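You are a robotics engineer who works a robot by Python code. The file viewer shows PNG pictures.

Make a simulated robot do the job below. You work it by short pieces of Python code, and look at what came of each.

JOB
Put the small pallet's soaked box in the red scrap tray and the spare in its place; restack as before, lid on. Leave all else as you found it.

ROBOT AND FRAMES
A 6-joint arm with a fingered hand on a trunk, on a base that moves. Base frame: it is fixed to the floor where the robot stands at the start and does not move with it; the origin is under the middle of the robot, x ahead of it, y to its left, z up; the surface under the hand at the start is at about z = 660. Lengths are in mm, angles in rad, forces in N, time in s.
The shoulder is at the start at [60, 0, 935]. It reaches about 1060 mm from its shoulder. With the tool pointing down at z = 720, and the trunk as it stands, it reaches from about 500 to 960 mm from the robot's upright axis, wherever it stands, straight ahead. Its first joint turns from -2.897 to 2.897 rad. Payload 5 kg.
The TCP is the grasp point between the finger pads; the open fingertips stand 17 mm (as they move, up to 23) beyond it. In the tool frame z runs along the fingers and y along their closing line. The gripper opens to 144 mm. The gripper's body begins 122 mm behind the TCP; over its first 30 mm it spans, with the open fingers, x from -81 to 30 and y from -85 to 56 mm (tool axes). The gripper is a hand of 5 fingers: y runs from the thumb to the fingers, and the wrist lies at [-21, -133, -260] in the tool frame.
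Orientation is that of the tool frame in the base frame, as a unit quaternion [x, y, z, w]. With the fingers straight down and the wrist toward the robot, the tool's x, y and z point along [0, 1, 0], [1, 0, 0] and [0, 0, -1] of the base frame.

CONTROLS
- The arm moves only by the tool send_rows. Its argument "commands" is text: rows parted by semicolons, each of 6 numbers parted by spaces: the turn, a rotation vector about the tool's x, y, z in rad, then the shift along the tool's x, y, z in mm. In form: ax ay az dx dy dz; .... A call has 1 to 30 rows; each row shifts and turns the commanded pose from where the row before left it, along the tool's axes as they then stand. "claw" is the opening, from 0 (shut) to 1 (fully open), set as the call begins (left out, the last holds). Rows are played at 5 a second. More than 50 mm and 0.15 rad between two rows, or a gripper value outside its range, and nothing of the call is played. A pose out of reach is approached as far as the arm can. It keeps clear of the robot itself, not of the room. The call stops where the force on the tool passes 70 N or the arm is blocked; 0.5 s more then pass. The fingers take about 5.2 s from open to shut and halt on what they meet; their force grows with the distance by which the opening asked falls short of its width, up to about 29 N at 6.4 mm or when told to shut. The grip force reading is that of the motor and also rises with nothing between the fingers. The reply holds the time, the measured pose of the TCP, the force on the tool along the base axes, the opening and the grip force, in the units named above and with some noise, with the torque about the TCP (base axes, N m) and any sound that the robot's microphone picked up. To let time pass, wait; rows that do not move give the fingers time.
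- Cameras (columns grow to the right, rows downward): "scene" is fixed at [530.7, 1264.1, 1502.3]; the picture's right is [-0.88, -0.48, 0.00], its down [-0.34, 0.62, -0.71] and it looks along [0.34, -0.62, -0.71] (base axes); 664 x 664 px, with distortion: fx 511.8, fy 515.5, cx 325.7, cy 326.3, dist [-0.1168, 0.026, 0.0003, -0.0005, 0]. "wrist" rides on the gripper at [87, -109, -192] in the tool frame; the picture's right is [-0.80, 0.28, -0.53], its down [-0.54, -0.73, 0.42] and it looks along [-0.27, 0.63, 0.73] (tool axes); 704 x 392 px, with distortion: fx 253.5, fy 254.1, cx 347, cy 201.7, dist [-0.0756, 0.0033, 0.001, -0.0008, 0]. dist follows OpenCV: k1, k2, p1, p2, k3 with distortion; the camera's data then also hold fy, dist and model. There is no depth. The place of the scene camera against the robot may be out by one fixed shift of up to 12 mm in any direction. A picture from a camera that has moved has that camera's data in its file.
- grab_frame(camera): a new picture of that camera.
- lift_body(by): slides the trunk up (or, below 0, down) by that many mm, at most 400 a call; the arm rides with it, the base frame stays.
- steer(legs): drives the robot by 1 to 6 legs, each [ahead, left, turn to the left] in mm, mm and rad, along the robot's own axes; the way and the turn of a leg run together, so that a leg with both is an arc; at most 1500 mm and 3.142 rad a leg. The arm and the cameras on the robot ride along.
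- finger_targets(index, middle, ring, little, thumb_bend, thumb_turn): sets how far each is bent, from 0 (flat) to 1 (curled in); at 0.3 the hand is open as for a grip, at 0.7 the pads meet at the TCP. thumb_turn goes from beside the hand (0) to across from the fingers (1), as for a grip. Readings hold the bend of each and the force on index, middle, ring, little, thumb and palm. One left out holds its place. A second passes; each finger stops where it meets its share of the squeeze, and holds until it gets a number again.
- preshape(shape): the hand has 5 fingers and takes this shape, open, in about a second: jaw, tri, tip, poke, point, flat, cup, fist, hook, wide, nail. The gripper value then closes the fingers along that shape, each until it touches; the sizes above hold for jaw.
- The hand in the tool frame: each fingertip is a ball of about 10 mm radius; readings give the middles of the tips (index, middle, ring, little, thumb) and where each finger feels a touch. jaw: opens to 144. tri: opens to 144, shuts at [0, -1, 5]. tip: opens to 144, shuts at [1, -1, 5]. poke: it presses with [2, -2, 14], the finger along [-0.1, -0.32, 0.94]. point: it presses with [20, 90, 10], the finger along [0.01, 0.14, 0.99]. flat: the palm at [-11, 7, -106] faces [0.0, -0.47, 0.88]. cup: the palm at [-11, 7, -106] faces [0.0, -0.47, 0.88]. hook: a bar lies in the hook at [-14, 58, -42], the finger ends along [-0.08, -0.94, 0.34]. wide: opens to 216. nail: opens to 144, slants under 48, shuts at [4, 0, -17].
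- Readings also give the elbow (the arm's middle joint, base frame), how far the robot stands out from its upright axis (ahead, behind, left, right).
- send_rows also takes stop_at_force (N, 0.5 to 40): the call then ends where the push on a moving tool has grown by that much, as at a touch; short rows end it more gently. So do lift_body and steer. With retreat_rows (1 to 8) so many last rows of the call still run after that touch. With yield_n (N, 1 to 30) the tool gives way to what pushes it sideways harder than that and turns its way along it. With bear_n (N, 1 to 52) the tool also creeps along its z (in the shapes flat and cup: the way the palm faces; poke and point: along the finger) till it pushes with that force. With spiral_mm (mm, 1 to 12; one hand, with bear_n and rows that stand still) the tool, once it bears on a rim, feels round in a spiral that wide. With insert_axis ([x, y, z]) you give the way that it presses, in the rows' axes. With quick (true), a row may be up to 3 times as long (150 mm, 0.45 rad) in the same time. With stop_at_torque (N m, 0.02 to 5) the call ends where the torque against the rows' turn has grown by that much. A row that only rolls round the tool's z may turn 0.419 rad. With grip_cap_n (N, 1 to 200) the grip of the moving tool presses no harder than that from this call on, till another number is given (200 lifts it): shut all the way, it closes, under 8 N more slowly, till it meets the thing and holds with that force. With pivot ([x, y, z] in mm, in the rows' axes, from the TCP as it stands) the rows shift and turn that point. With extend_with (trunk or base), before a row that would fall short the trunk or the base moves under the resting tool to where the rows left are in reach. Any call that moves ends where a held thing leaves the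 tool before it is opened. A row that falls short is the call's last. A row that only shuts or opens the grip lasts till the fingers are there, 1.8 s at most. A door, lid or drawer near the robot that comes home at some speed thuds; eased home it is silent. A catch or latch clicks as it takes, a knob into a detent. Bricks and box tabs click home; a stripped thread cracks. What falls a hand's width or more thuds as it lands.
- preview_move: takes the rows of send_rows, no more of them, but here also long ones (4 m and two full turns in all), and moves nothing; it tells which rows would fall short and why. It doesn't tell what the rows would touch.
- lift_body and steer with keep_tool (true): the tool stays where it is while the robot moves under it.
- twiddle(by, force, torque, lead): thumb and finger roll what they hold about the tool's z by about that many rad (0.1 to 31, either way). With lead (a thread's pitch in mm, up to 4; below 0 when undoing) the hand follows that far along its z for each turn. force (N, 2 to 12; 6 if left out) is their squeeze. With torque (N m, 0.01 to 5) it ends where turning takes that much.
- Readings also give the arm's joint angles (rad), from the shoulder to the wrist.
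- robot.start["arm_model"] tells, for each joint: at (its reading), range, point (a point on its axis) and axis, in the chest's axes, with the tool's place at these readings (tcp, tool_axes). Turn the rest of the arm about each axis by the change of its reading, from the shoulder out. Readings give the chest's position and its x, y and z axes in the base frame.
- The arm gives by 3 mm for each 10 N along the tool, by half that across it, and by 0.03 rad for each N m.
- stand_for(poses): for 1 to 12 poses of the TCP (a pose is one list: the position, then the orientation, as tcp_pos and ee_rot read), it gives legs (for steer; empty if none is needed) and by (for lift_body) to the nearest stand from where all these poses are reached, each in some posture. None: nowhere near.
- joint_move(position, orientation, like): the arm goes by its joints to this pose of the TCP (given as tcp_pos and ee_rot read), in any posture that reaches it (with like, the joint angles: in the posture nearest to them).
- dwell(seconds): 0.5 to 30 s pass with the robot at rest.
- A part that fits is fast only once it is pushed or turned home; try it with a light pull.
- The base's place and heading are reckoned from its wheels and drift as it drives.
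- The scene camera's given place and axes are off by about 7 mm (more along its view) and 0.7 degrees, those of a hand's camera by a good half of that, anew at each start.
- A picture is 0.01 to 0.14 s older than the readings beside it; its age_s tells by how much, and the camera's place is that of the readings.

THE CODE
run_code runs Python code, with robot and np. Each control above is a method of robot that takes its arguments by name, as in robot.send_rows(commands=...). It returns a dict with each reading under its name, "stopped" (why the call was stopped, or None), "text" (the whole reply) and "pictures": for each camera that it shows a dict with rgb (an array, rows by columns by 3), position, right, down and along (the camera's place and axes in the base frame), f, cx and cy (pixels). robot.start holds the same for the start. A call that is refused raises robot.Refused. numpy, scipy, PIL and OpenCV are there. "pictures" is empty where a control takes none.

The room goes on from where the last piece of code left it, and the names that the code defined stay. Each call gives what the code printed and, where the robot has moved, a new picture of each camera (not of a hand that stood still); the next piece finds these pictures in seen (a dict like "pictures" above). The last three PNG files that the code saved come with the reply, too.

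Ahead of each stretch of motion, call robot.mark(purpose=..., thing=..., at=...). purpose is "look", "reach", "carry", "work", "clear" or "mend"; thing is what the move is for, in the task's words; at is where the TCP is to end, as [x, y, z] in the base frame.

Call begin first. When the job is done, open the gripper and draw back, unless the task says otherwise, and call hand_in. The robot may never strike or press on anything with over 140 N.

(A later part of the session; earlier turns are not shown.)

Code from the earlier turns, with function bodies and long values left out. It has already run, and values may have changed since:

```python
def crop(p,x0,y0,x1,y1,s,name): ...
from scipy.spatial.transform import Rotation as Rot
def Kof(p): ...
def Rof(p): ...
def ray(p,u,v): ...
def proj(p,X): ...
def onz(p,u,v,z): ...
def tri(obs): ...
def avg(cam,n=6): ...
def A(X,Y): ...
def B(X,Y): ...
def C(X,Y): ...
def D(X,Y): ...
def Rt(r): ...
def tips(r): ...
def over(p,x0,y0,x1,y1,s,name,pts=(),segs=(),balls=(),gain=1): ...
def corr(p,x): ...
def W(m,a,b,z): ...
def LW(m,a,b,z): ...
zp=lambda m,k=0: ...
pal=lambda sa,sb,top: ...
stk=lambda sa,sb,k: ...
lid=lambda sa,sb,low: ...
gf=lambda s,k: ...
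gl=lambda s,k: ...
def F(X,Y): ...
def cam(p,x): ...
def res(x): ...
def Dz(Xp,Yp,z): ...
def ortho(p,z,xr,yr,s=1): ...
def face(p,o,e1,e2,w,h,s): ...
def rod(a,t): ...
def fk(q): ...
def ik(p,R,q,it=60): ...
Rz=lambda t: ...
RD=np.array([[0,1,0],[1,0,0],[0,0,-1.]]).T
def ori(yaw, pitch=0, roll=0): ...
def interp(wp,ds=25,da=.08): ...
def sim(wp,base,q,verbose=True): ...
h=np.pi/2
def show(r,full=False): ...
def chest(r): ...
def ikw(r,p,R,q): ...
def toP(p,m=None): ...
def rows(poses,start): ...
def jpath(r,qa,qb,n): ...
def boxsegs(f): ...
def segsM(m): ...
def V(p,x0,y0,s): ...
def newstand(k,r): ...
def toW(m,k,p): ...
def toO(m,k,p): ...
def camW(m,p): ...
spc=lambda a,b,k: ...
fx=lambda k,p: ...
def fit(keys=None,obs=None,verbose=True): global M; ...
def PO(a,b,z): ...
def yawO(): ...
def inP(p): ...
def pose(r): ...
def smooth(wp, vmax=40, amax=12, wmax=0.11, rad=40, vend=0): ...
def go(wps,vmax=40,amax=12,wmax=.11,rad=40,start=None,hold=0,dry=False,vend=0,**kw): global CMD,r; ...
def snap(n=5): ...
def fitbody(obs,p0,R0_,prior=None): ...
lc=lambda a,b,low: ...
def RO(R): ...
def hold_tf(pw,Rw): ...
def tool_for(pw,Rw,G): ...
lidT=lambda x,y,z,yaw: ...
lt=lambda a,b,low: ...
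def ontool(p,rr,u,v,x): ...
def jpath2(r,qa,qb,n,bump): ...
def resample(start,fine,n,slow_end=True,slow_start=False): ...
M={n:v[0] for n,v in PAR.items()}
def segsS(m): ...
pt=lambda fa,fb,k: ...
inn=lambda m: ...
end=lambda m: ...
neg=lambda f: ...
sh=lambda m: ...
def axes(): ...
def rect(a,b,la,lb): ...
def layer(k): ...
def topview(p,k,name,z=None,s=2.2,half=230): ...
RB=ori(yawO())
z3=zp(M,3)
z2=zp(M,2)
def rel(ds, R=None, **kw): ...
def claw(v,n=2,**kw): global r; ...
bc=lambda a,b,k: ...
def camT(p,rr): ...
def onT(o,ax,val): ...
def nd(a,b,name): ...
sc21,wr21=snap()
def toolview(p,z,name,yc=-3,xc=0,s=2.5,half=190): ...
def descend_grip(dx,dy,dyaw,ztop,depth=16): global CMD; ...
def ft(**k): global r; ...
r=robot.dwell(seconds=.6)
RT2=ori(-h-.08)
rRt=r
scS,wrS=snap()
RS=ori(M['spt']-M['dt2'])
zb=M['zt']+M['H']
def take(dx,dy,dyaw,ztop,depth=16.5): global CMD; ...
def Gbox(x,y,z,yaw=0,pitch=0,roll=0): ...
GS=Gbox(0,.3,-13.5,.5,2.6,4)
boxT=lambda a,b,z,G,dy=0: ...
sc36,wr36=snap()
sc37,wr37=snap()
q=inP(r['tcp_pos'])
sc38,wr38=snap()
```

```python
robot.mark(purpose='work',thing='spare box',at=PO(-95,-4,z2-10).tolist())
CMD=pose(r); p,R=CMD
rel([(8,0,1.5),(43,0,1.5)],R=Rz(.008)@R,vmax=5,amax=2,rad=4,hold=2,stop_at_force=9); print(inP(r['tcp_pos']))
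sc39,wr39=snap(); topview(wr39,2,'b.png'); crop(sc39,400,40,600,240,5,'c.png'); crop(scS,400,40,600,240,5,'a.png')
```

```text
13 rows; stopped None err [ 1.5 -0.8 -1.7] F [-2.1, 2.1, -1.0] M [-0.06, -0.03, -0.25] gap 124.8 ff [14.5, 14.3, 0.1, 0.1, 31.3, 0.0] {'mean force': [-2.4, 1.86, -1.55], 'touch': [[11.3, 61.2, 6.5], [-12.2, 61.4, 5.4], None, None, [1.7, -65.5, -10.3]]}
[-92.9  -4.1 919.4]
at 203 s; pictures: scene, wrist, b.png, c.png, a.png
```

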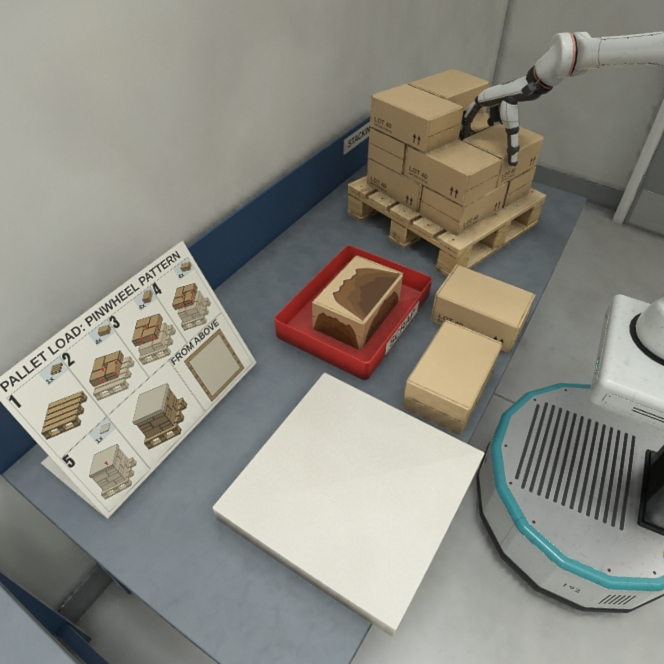

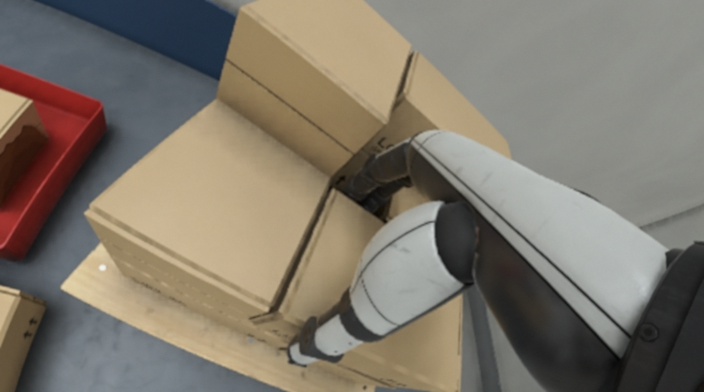

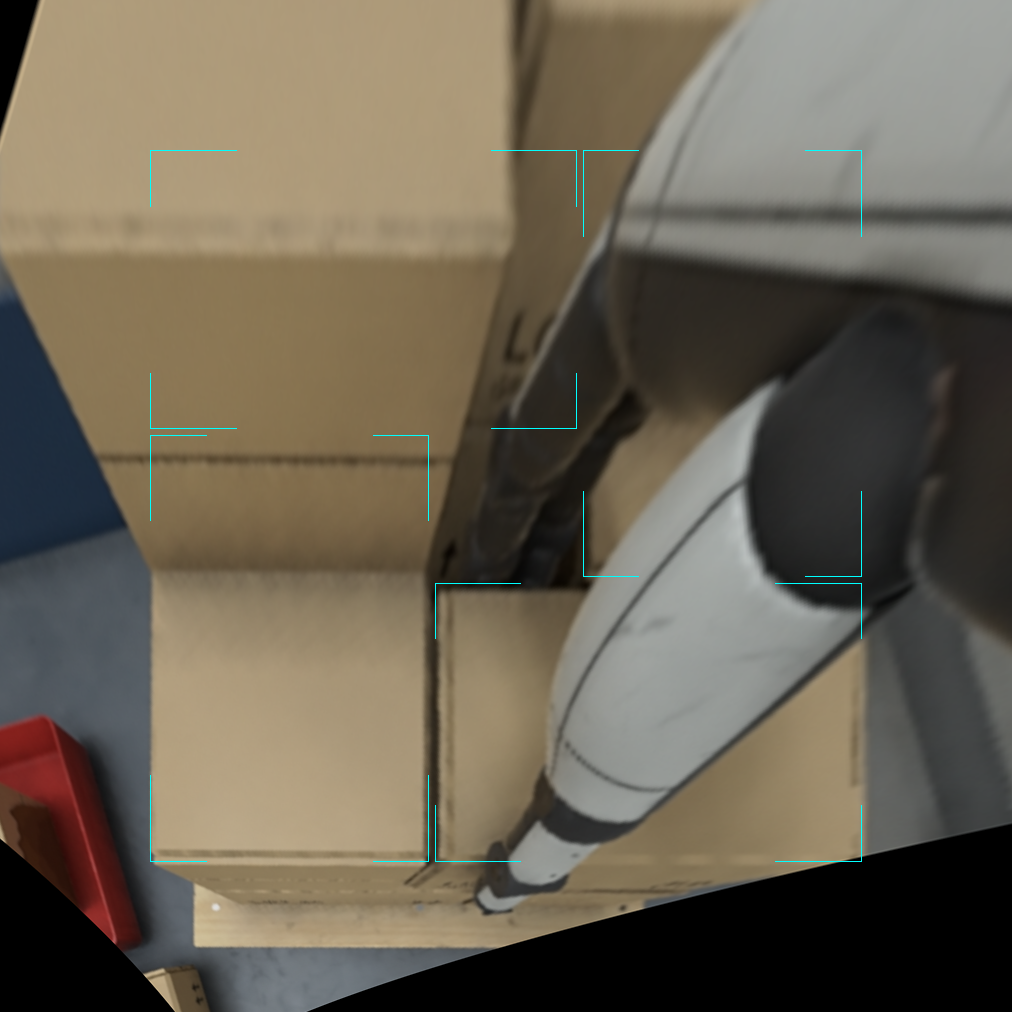

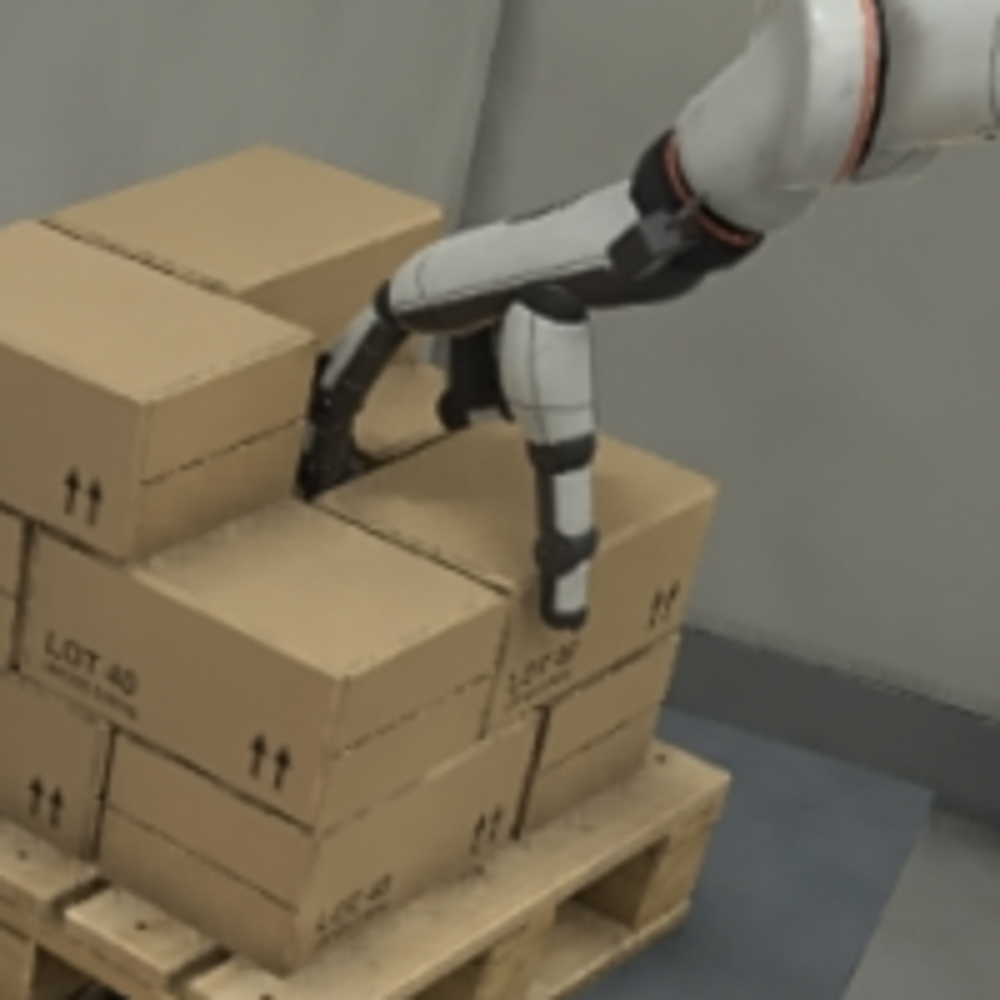

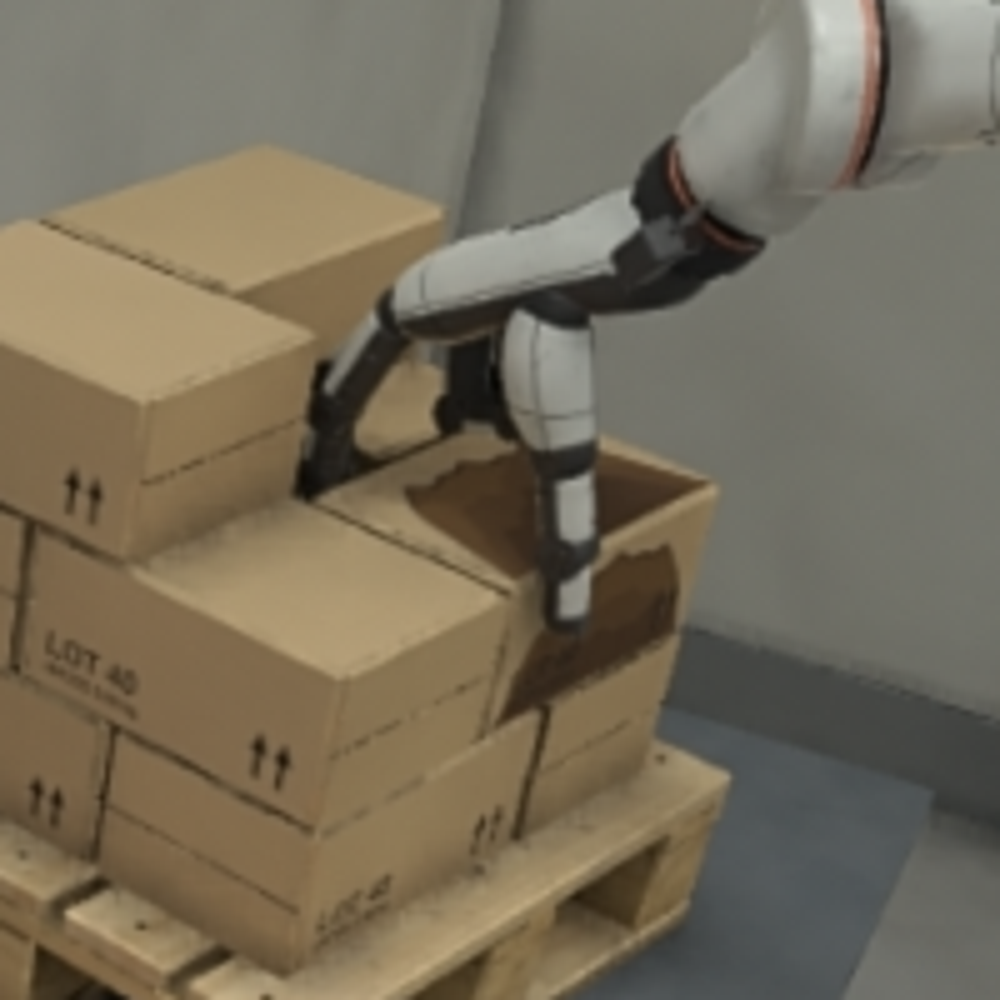

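```python
robot.mark(purpose='clear',thing='spare box',at=PO(-92,-4,z2+40).tolist())
ft(thumb_bend=.2,middle=.33)
q=inP(r['tcp_pos'])
pR,RRt=pose(rRt); RRt=ori(Rot.from_matrix(RRt@RD.T).as_rotvec()[2]); pR=pR+RRt@[0,6,0]
robot.mark(purpose='reach',thing='top right box',at=pR.tolist())
wps=[(PO(q[0]+2.5,q[1],q[2]+2),RB),(PO(q[0]+2,q[1],975),RB),(PO(-215,20,985),ori(-.5)),([600,280,930],ori(-1.2)),(np.r_[pR[:2],815],RRt),(np.r_[pR[:2],zb+26],RRt)]
go(wps,vmax=42,amax=7,wmax=.13,rad=20)
if r['stopped'] and 'held thing' in r['stopped']: go(wps[1:],vmax=42,amax=8,wmax=.13,rad=20)
sc40,wr40=snap(); print(r['fingertips'],r['bend'],r['tcp_pos'],Rot.from_matrix(Rt(r)@RRt.T).as_rotvec().round(4).tolist())
toolview(wr40,r['tcp_pos'][2]-zb,'b.png',yc=-1); crop(sc40,400,40,600,240,5,'c.png')
```

```text
ft {'thumb_bend': 0.2, 'middle': 0.33} bend [0.37, 0.34, 1.0, 1.0, 0.22, 0.97] tips [[11.9, 69.4, 5.8], [-10.9, 74.1, 5.6], [-0.5, -92.0, -0.6]] ff [1.3, 0.0, 0.0, 0.0, 0.1, 0.0] grip 1.3 F [1.0, -0.9, 0.1] touch [[12.3, 60.0, 6.3], None, None, None, None] fingers [-93.8  -2.7 921.4]
20 rows; stopped None err [ 1.3  1.3 -0.9] F [0.9, 0.2, 0.3] M [0.0, -0.01, 0.01] gap 147.5 ff [0.1, 0.1, 0.0, 0.0, 0.0, 0.0] {}
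[[11.7, 68.6, 5.9], [-14.4, 76.3, 5.9], [-36.8, -5.9, -92.4], [-52.1, -8.0, -99.9], [-3.1, -94.9, -1.0]] [0.38, 0.33, 1.0, 1.0, 0.26, 0.98] [626.6, 342.5, 770.1] [0.0039, -0.0022, -0.002]
at 209 s; pictures: scene, wrist, b.png, c.png
```

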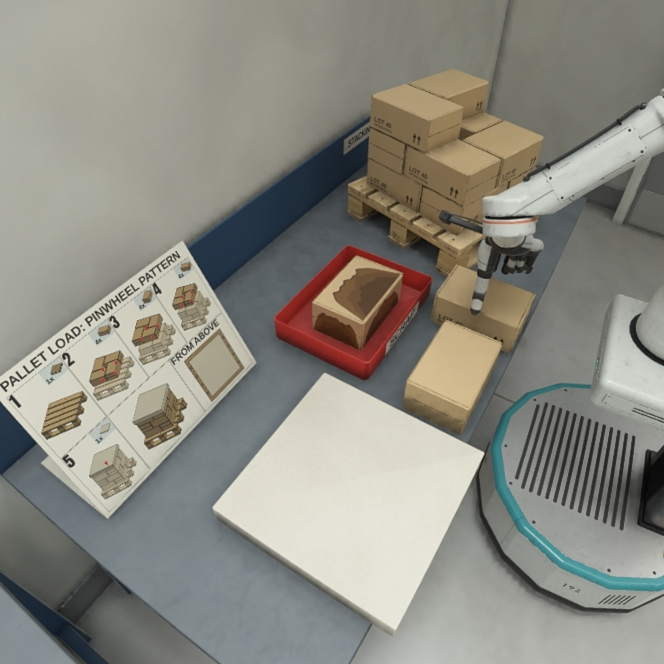

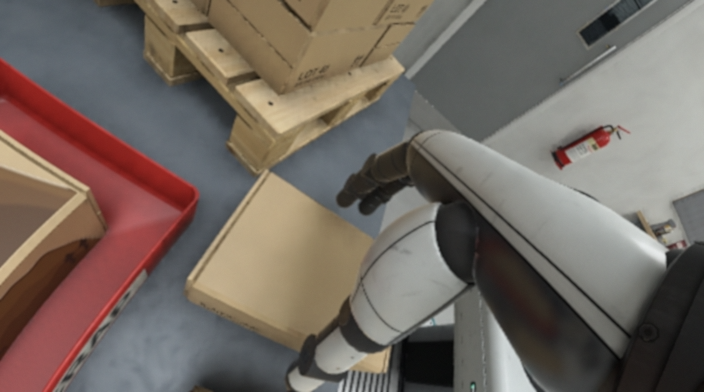

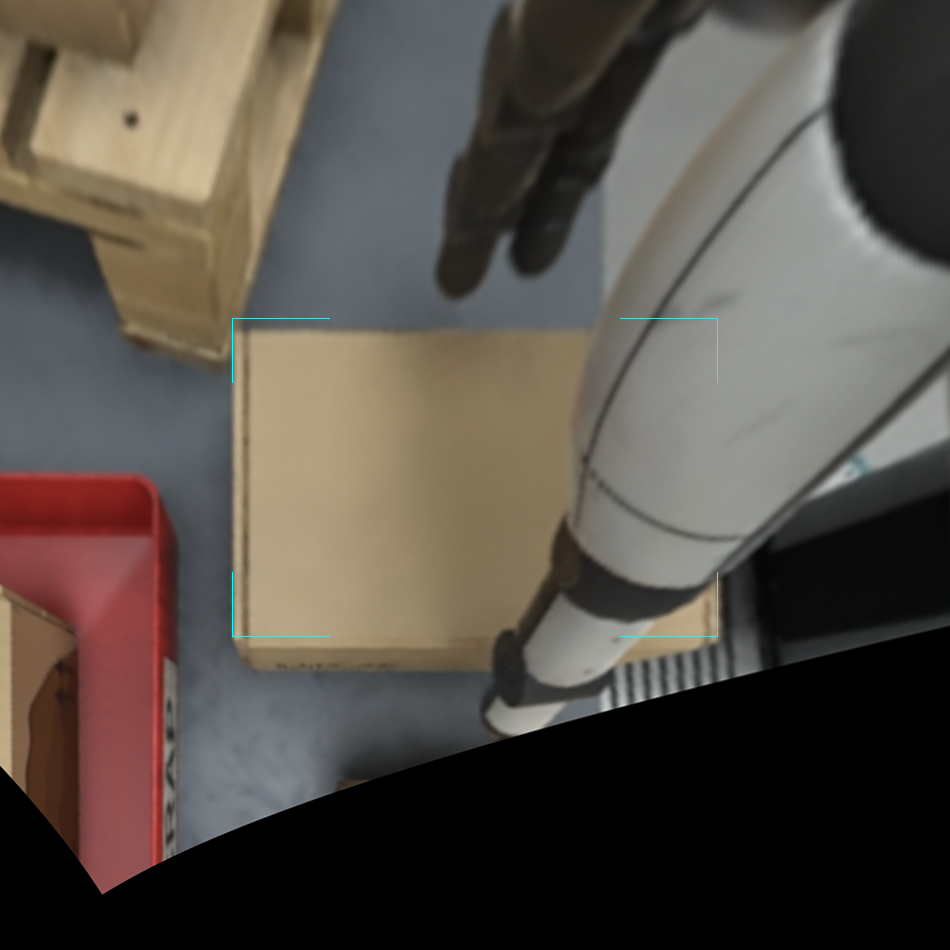

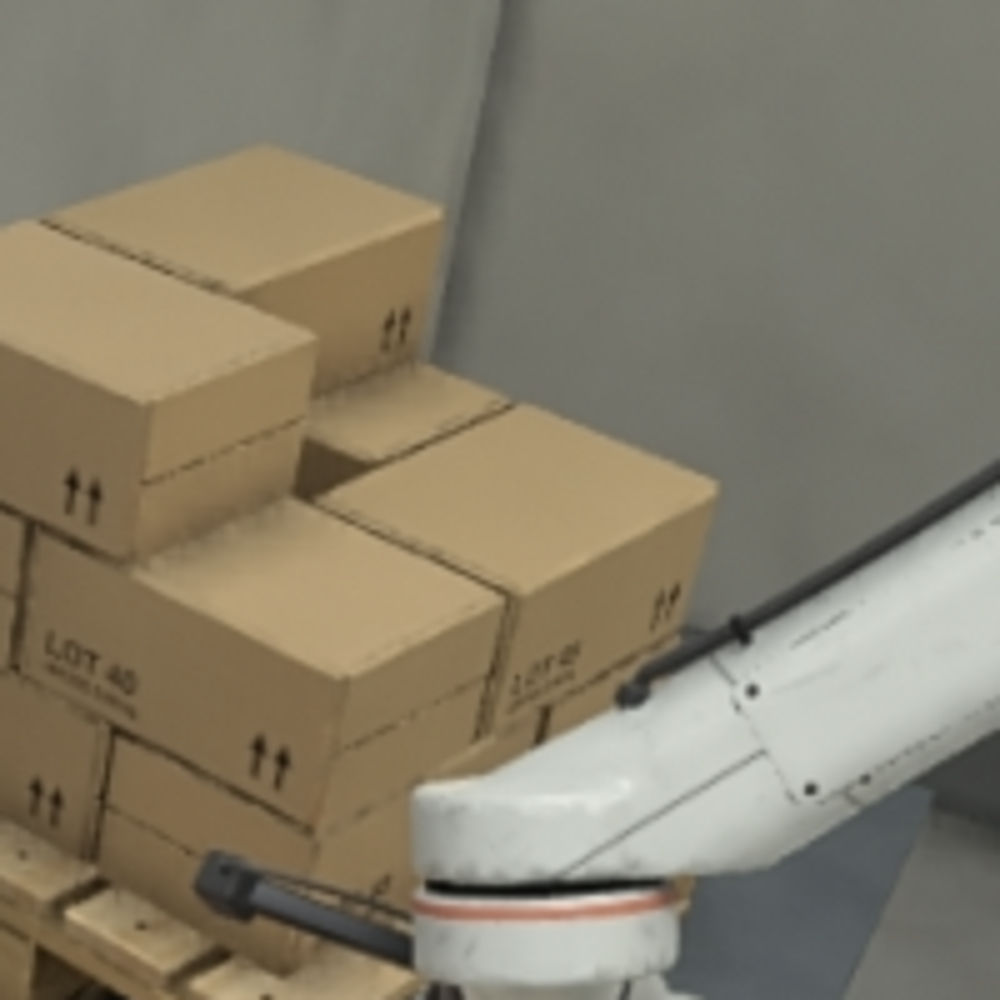

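```python
def take2(dx,dy,dyaw,ztop,depth=17):
    global CMD
    p,R=pose(r)
    yw=Rot.from_matrix(R@RD.T).as_rotvec()[2]; R2=ori(yw+dyaw); p2=p+R@[dx,dy,0]
    go([(np.r_[p2[:2],ztop+15],R2),(np.r_[p2[:2],ztop-depth],R2)],vmax=4.5,amax=2,rad=3,stop_at_force=6); print(r['fingertips'],r['bend'],r['tcp_pos'])
    assert r['stopped'] is None
    go([(CMD[0]+R2@[0,-3.5,0],R2)],start=CMD,vmax=3,amax=3,hold=4,claw=0); print(r['fingertips'],r['bend'],r['grip_force'],r['tcp_pos'])
    if r['grip_force']<25: claw(0,2); print(r['fingertips'],r['bend'])
    CMD=pose(r)
take2(0,1,.005,zb)
sc41,wr41=snap()
robot.mark(purpose='carry',thing='top right box',at=PO(-64,-98,z3-17).tolist())
p,R=pose(r)
go([(p+[0,0,25],R)],vmax=2.5,amax=1,rad=3,hold=2); print(r['tcp_pos'])
sc42,wr42=snap(); toolview(wr41,-17,'b.png',yc=-1); toolview(wr42,-17,'a.png',yc=-1)
```

```text
12 rows; stopped None err [-0.3 -1.1  0.7] F [1.0, -2.9, 1.1] M [-0.03, -0.01, -0.03] gap 149.7 ff [1.8, 0.0, 0.0, 0.1, 0.0, 0.1] {'touch': [[13.8, 60.5, 5.1], None, None, None, None]}
[[12.4, 70.5, 4.9], [-14.4, 76.3, 5.9], [-36.8, -5.9, -92.4], [-52.1, -8.0, -99.9], [-3.1, -94.9, -1.0]] [0.37, 0.33, 1.0, 1.0, 0.26, 0.98] [626.2, 340.4, 728.7]
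6 rows; stopped None err [ 1.3 -0.2  1.6] F [0.2, -1.0, 1.3] M [-0.05, 0.03, 0.0] gap 127.7 ff [19.7, 13.5, 0.1, 0.1, 32.8, 0.0] {'mean force': [0.02, -0.98, 1.95], 'touch': [[12.9, 64.1, 4.3], [-12.8, 64.4, 4.8], None, None, [1.7, -61.9, -17.3]]}
[[11.6, 71.0, 5.1], [-13.1, 71.4, 5.3], [-35.0, -7.5, -89.6], [-51.8, -8.9, -98.2], [-1.2, -76.1, 5.5]] [0.36, 0.36, 1.0, 1.0, 0.32, 0.98] 28.4 [628.1, 344.8, 729.6]
15 rows; stopped None err [-2.1 -1.3 -1.2] F [0.0, -0.3, -9.7] M [-0.01, 0.01, -0.01] gap 126.2 ff [18.1, 12.9, 0.0, 0.1, 31.3, 0.1] {'mean force': [-0.07, 0.21, -9.5], 'touch': [[13.0, 61.8, 4.0], [-12.0, 62.0, 6.0], None, None, [0.2, -64.8, -17.4]]}
[626.0, 343.5, 753.4]
at 217 s; pictures: scene, wrist, b.png, a.png
```

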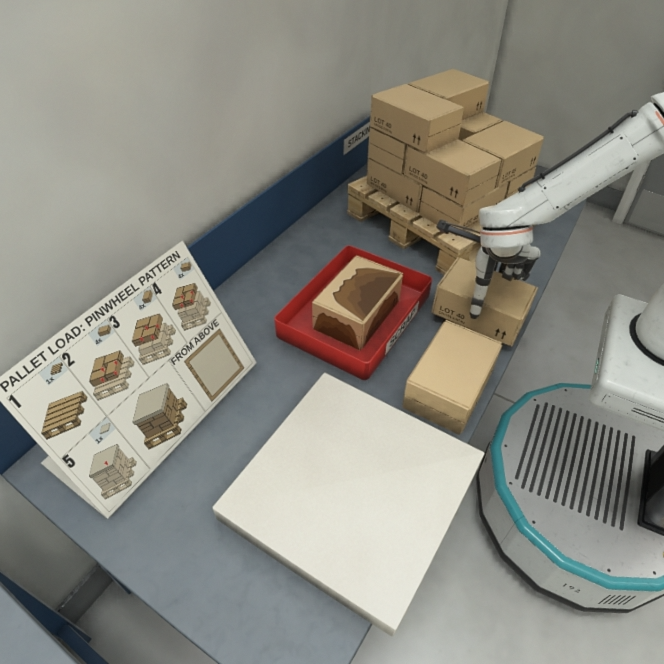

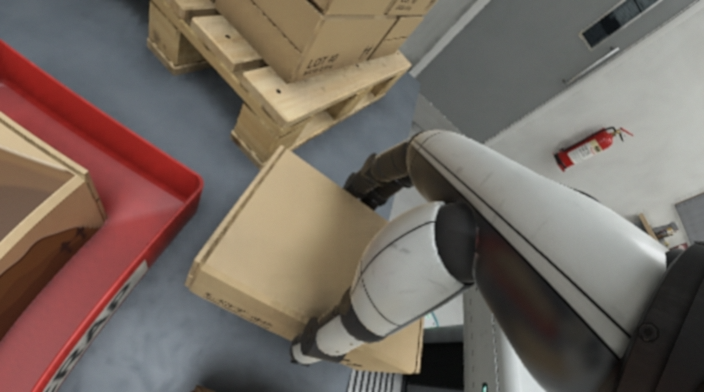

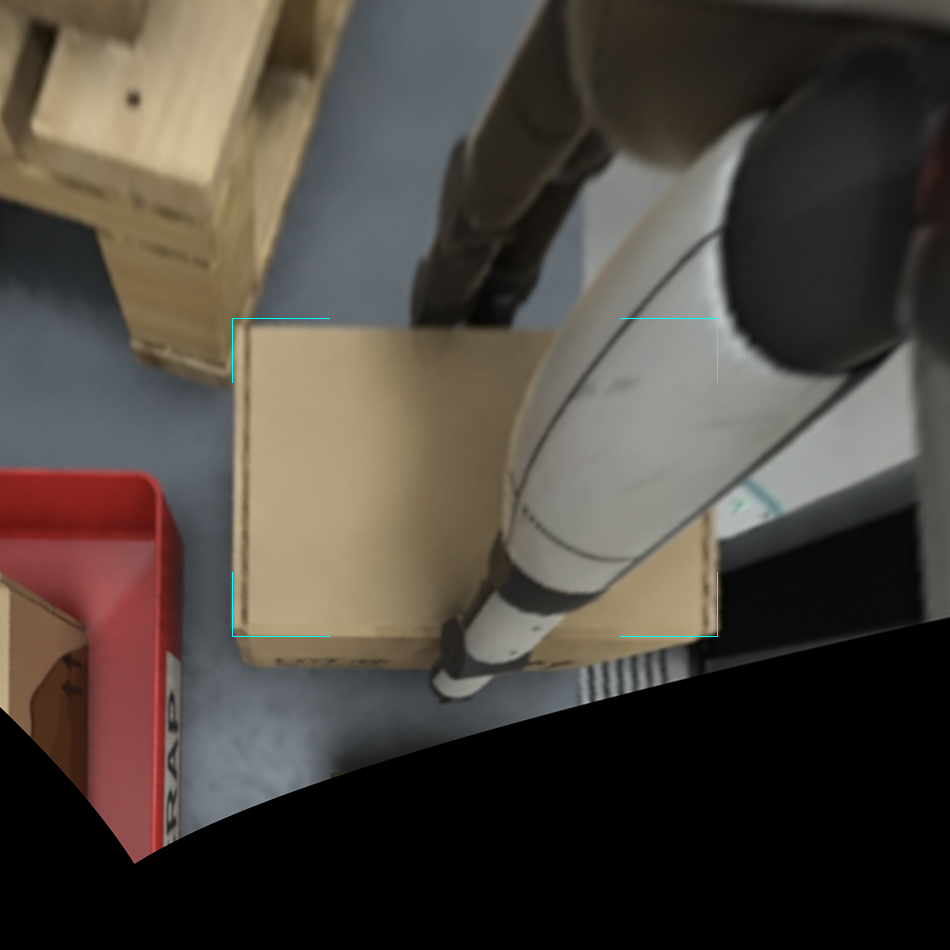

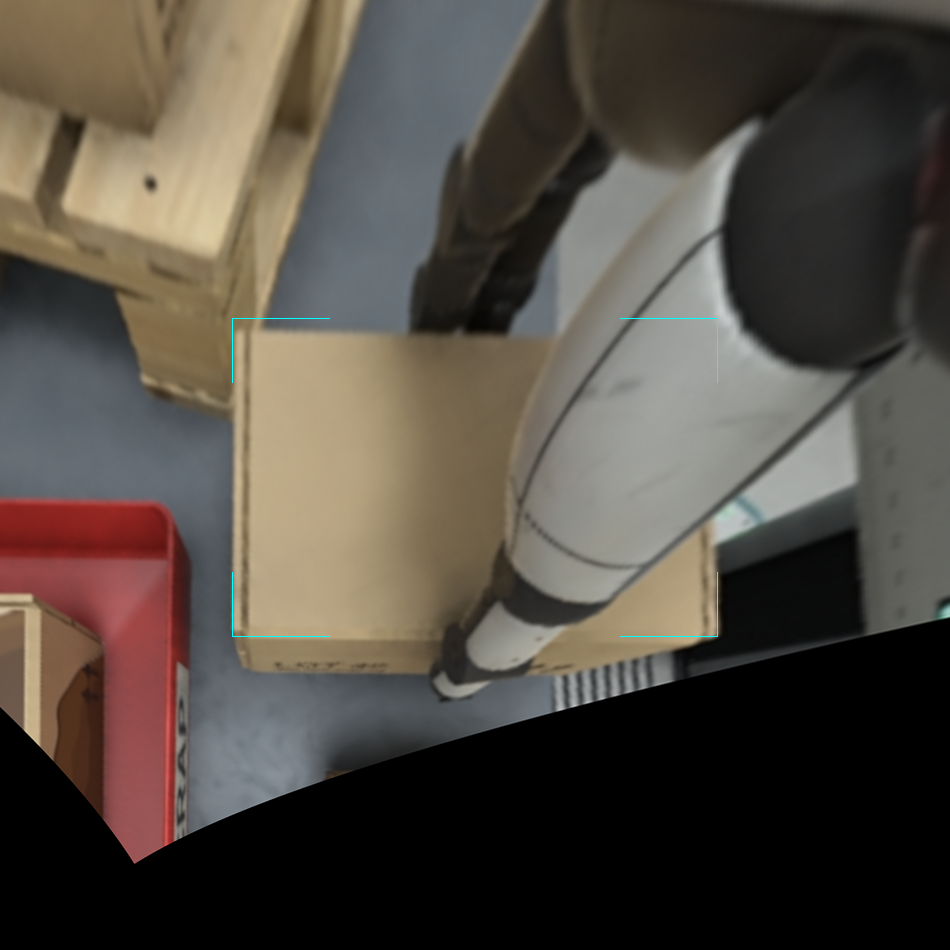

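```python
GR=Gbox(0,-1.5,-16.7,-.6,.4,0)
go([([624,340,900],RT2),([570,190,1005],ori(-h-.22)),boxT(-290,-70,z3+30,GR,-h),boxT(-120,-98.3,z3+24,GR,-h),boxT(-76,-98.3,z3+10,GR,-h)],vmax=36,amax=6,rad=45)
sc43,wr43=snap(); toolview(wr43,-17,'a.png',yc=-1); topview(wr43,3,'b.png'); topview(wr43,3,'c.png',z=r['tcp_pos'][2]+16.7); print(inP(r['tcp_pos']))
```

```text
26 rows; stopped None err [ 1.3 -1.2 -0.4] F [0.1, 0.5, -10.7] M [-0.08, -0.01, 0.02] gap 125.4 ff [17.3, 12.3, 0.1, 0.0, 29.6, 0.0] {'touch': [[12.9, 61.1, 4.7], [-12.2, 60.5, 6.0], None, None, [0.0, -65.0, -17.0]]}
[ -74.3 -100.6 1006.8]
at 223 s; pictures: scene, wrist, a.png, b.png, c.png
```

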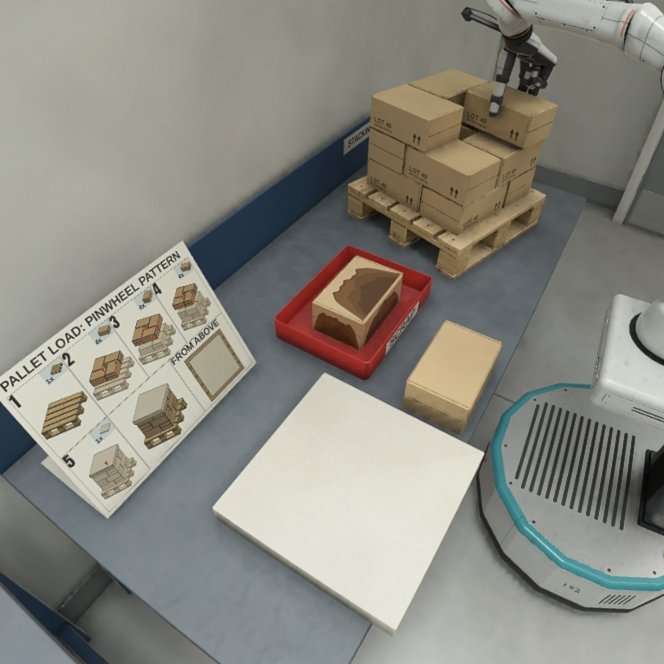

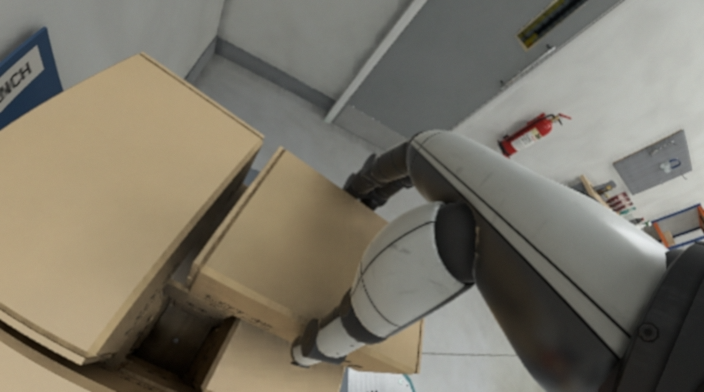

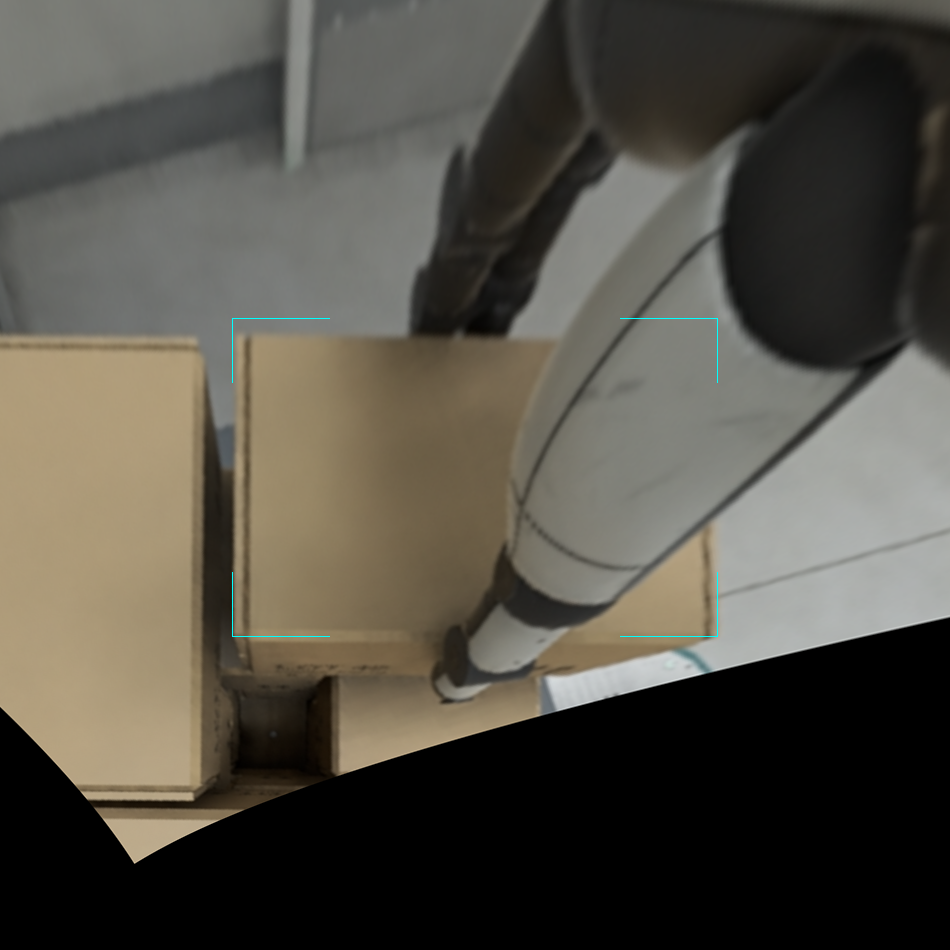

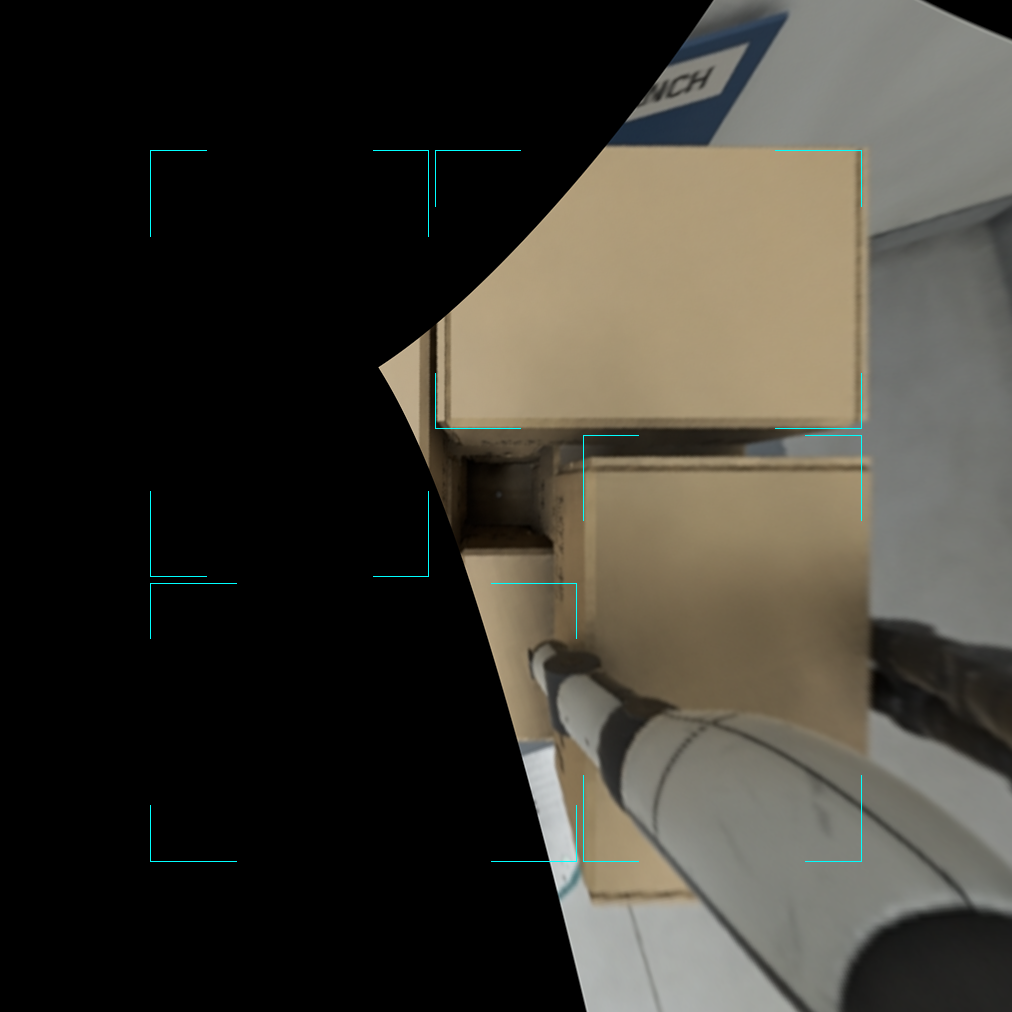

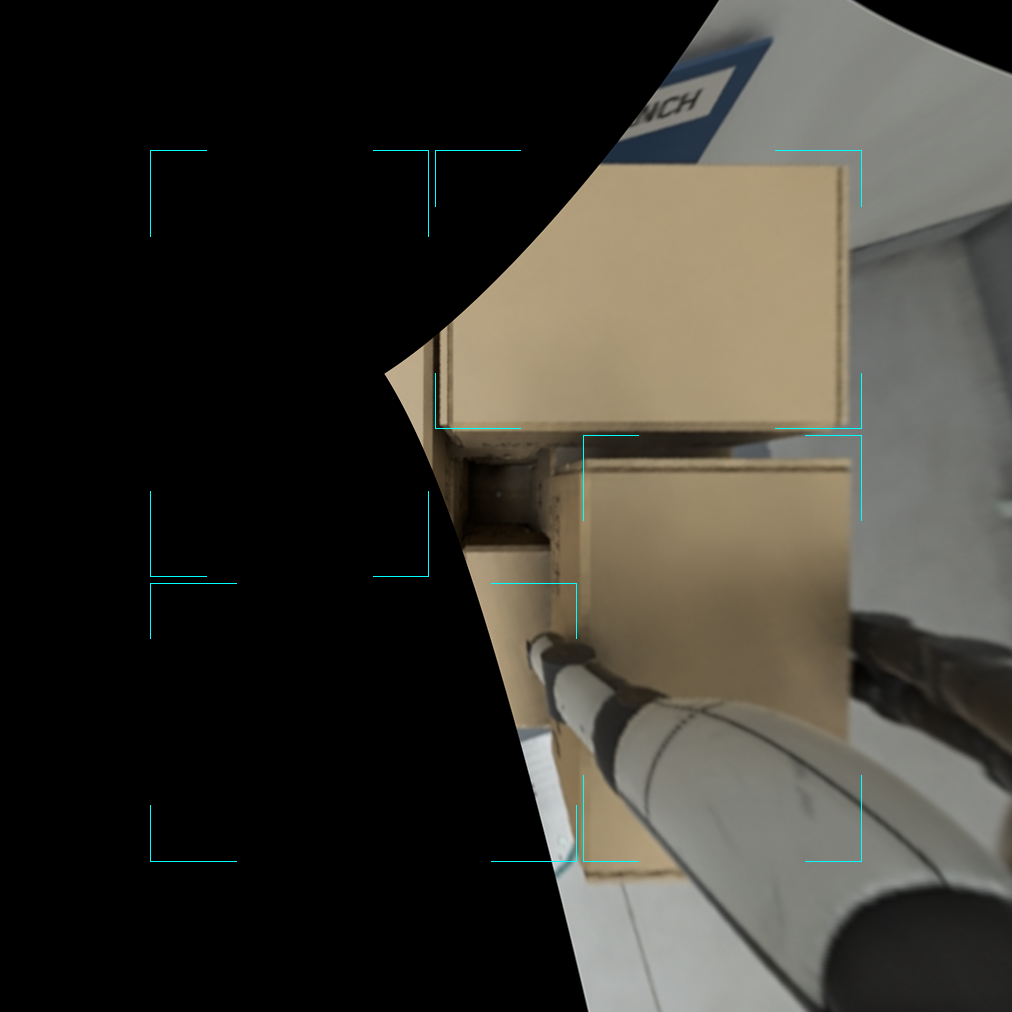

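```python
CMD=pose(r)
rel([(10.8,-1.5,-5),(10.8,-1.5,-13.5)],R=Rz(-.004)@CMD[1],vmax=2.5,amax=2,rad=2,stop_at_force=13,hold=2); print(inP(r['tcp_pos']))
sc44,wr44=snap(); topview(wr44,3,'b.png'); crop(sc44,400,40,600,240,5,'c.png'); crop(sc21,400,40,600,240,5,'a.png')
```

```text
11 rows; stopped stopped in row 11: the force on the tool changed by as much as was asked; the commanded pose now lies on the row's line, as far along as the tool got err [-2.2  0.7  4.9] F [1.3, 1.3, -6.1] M [-0.09, 0.0, 0.02] gap 126.8 ff [16.8, 11.4, 0.0, 0.1, 29.1, 0.0] {'mean force': [0.89, 1.48, 2.77], 'touch': [[12.7, 60.1, 4.9], [-13.2, 60.3, 6.4], None, None, [0.4, -66.0, -17.2]], 'stopped in row 11': "the force on the tool changed by as much as was asked; the commanded pose now lies on the row's line, as far along as the tool got"}
[ -65.9 -102.2  998.2]
at 226 s; pictures: scene, wrist, b.png, c.png, a.png
```

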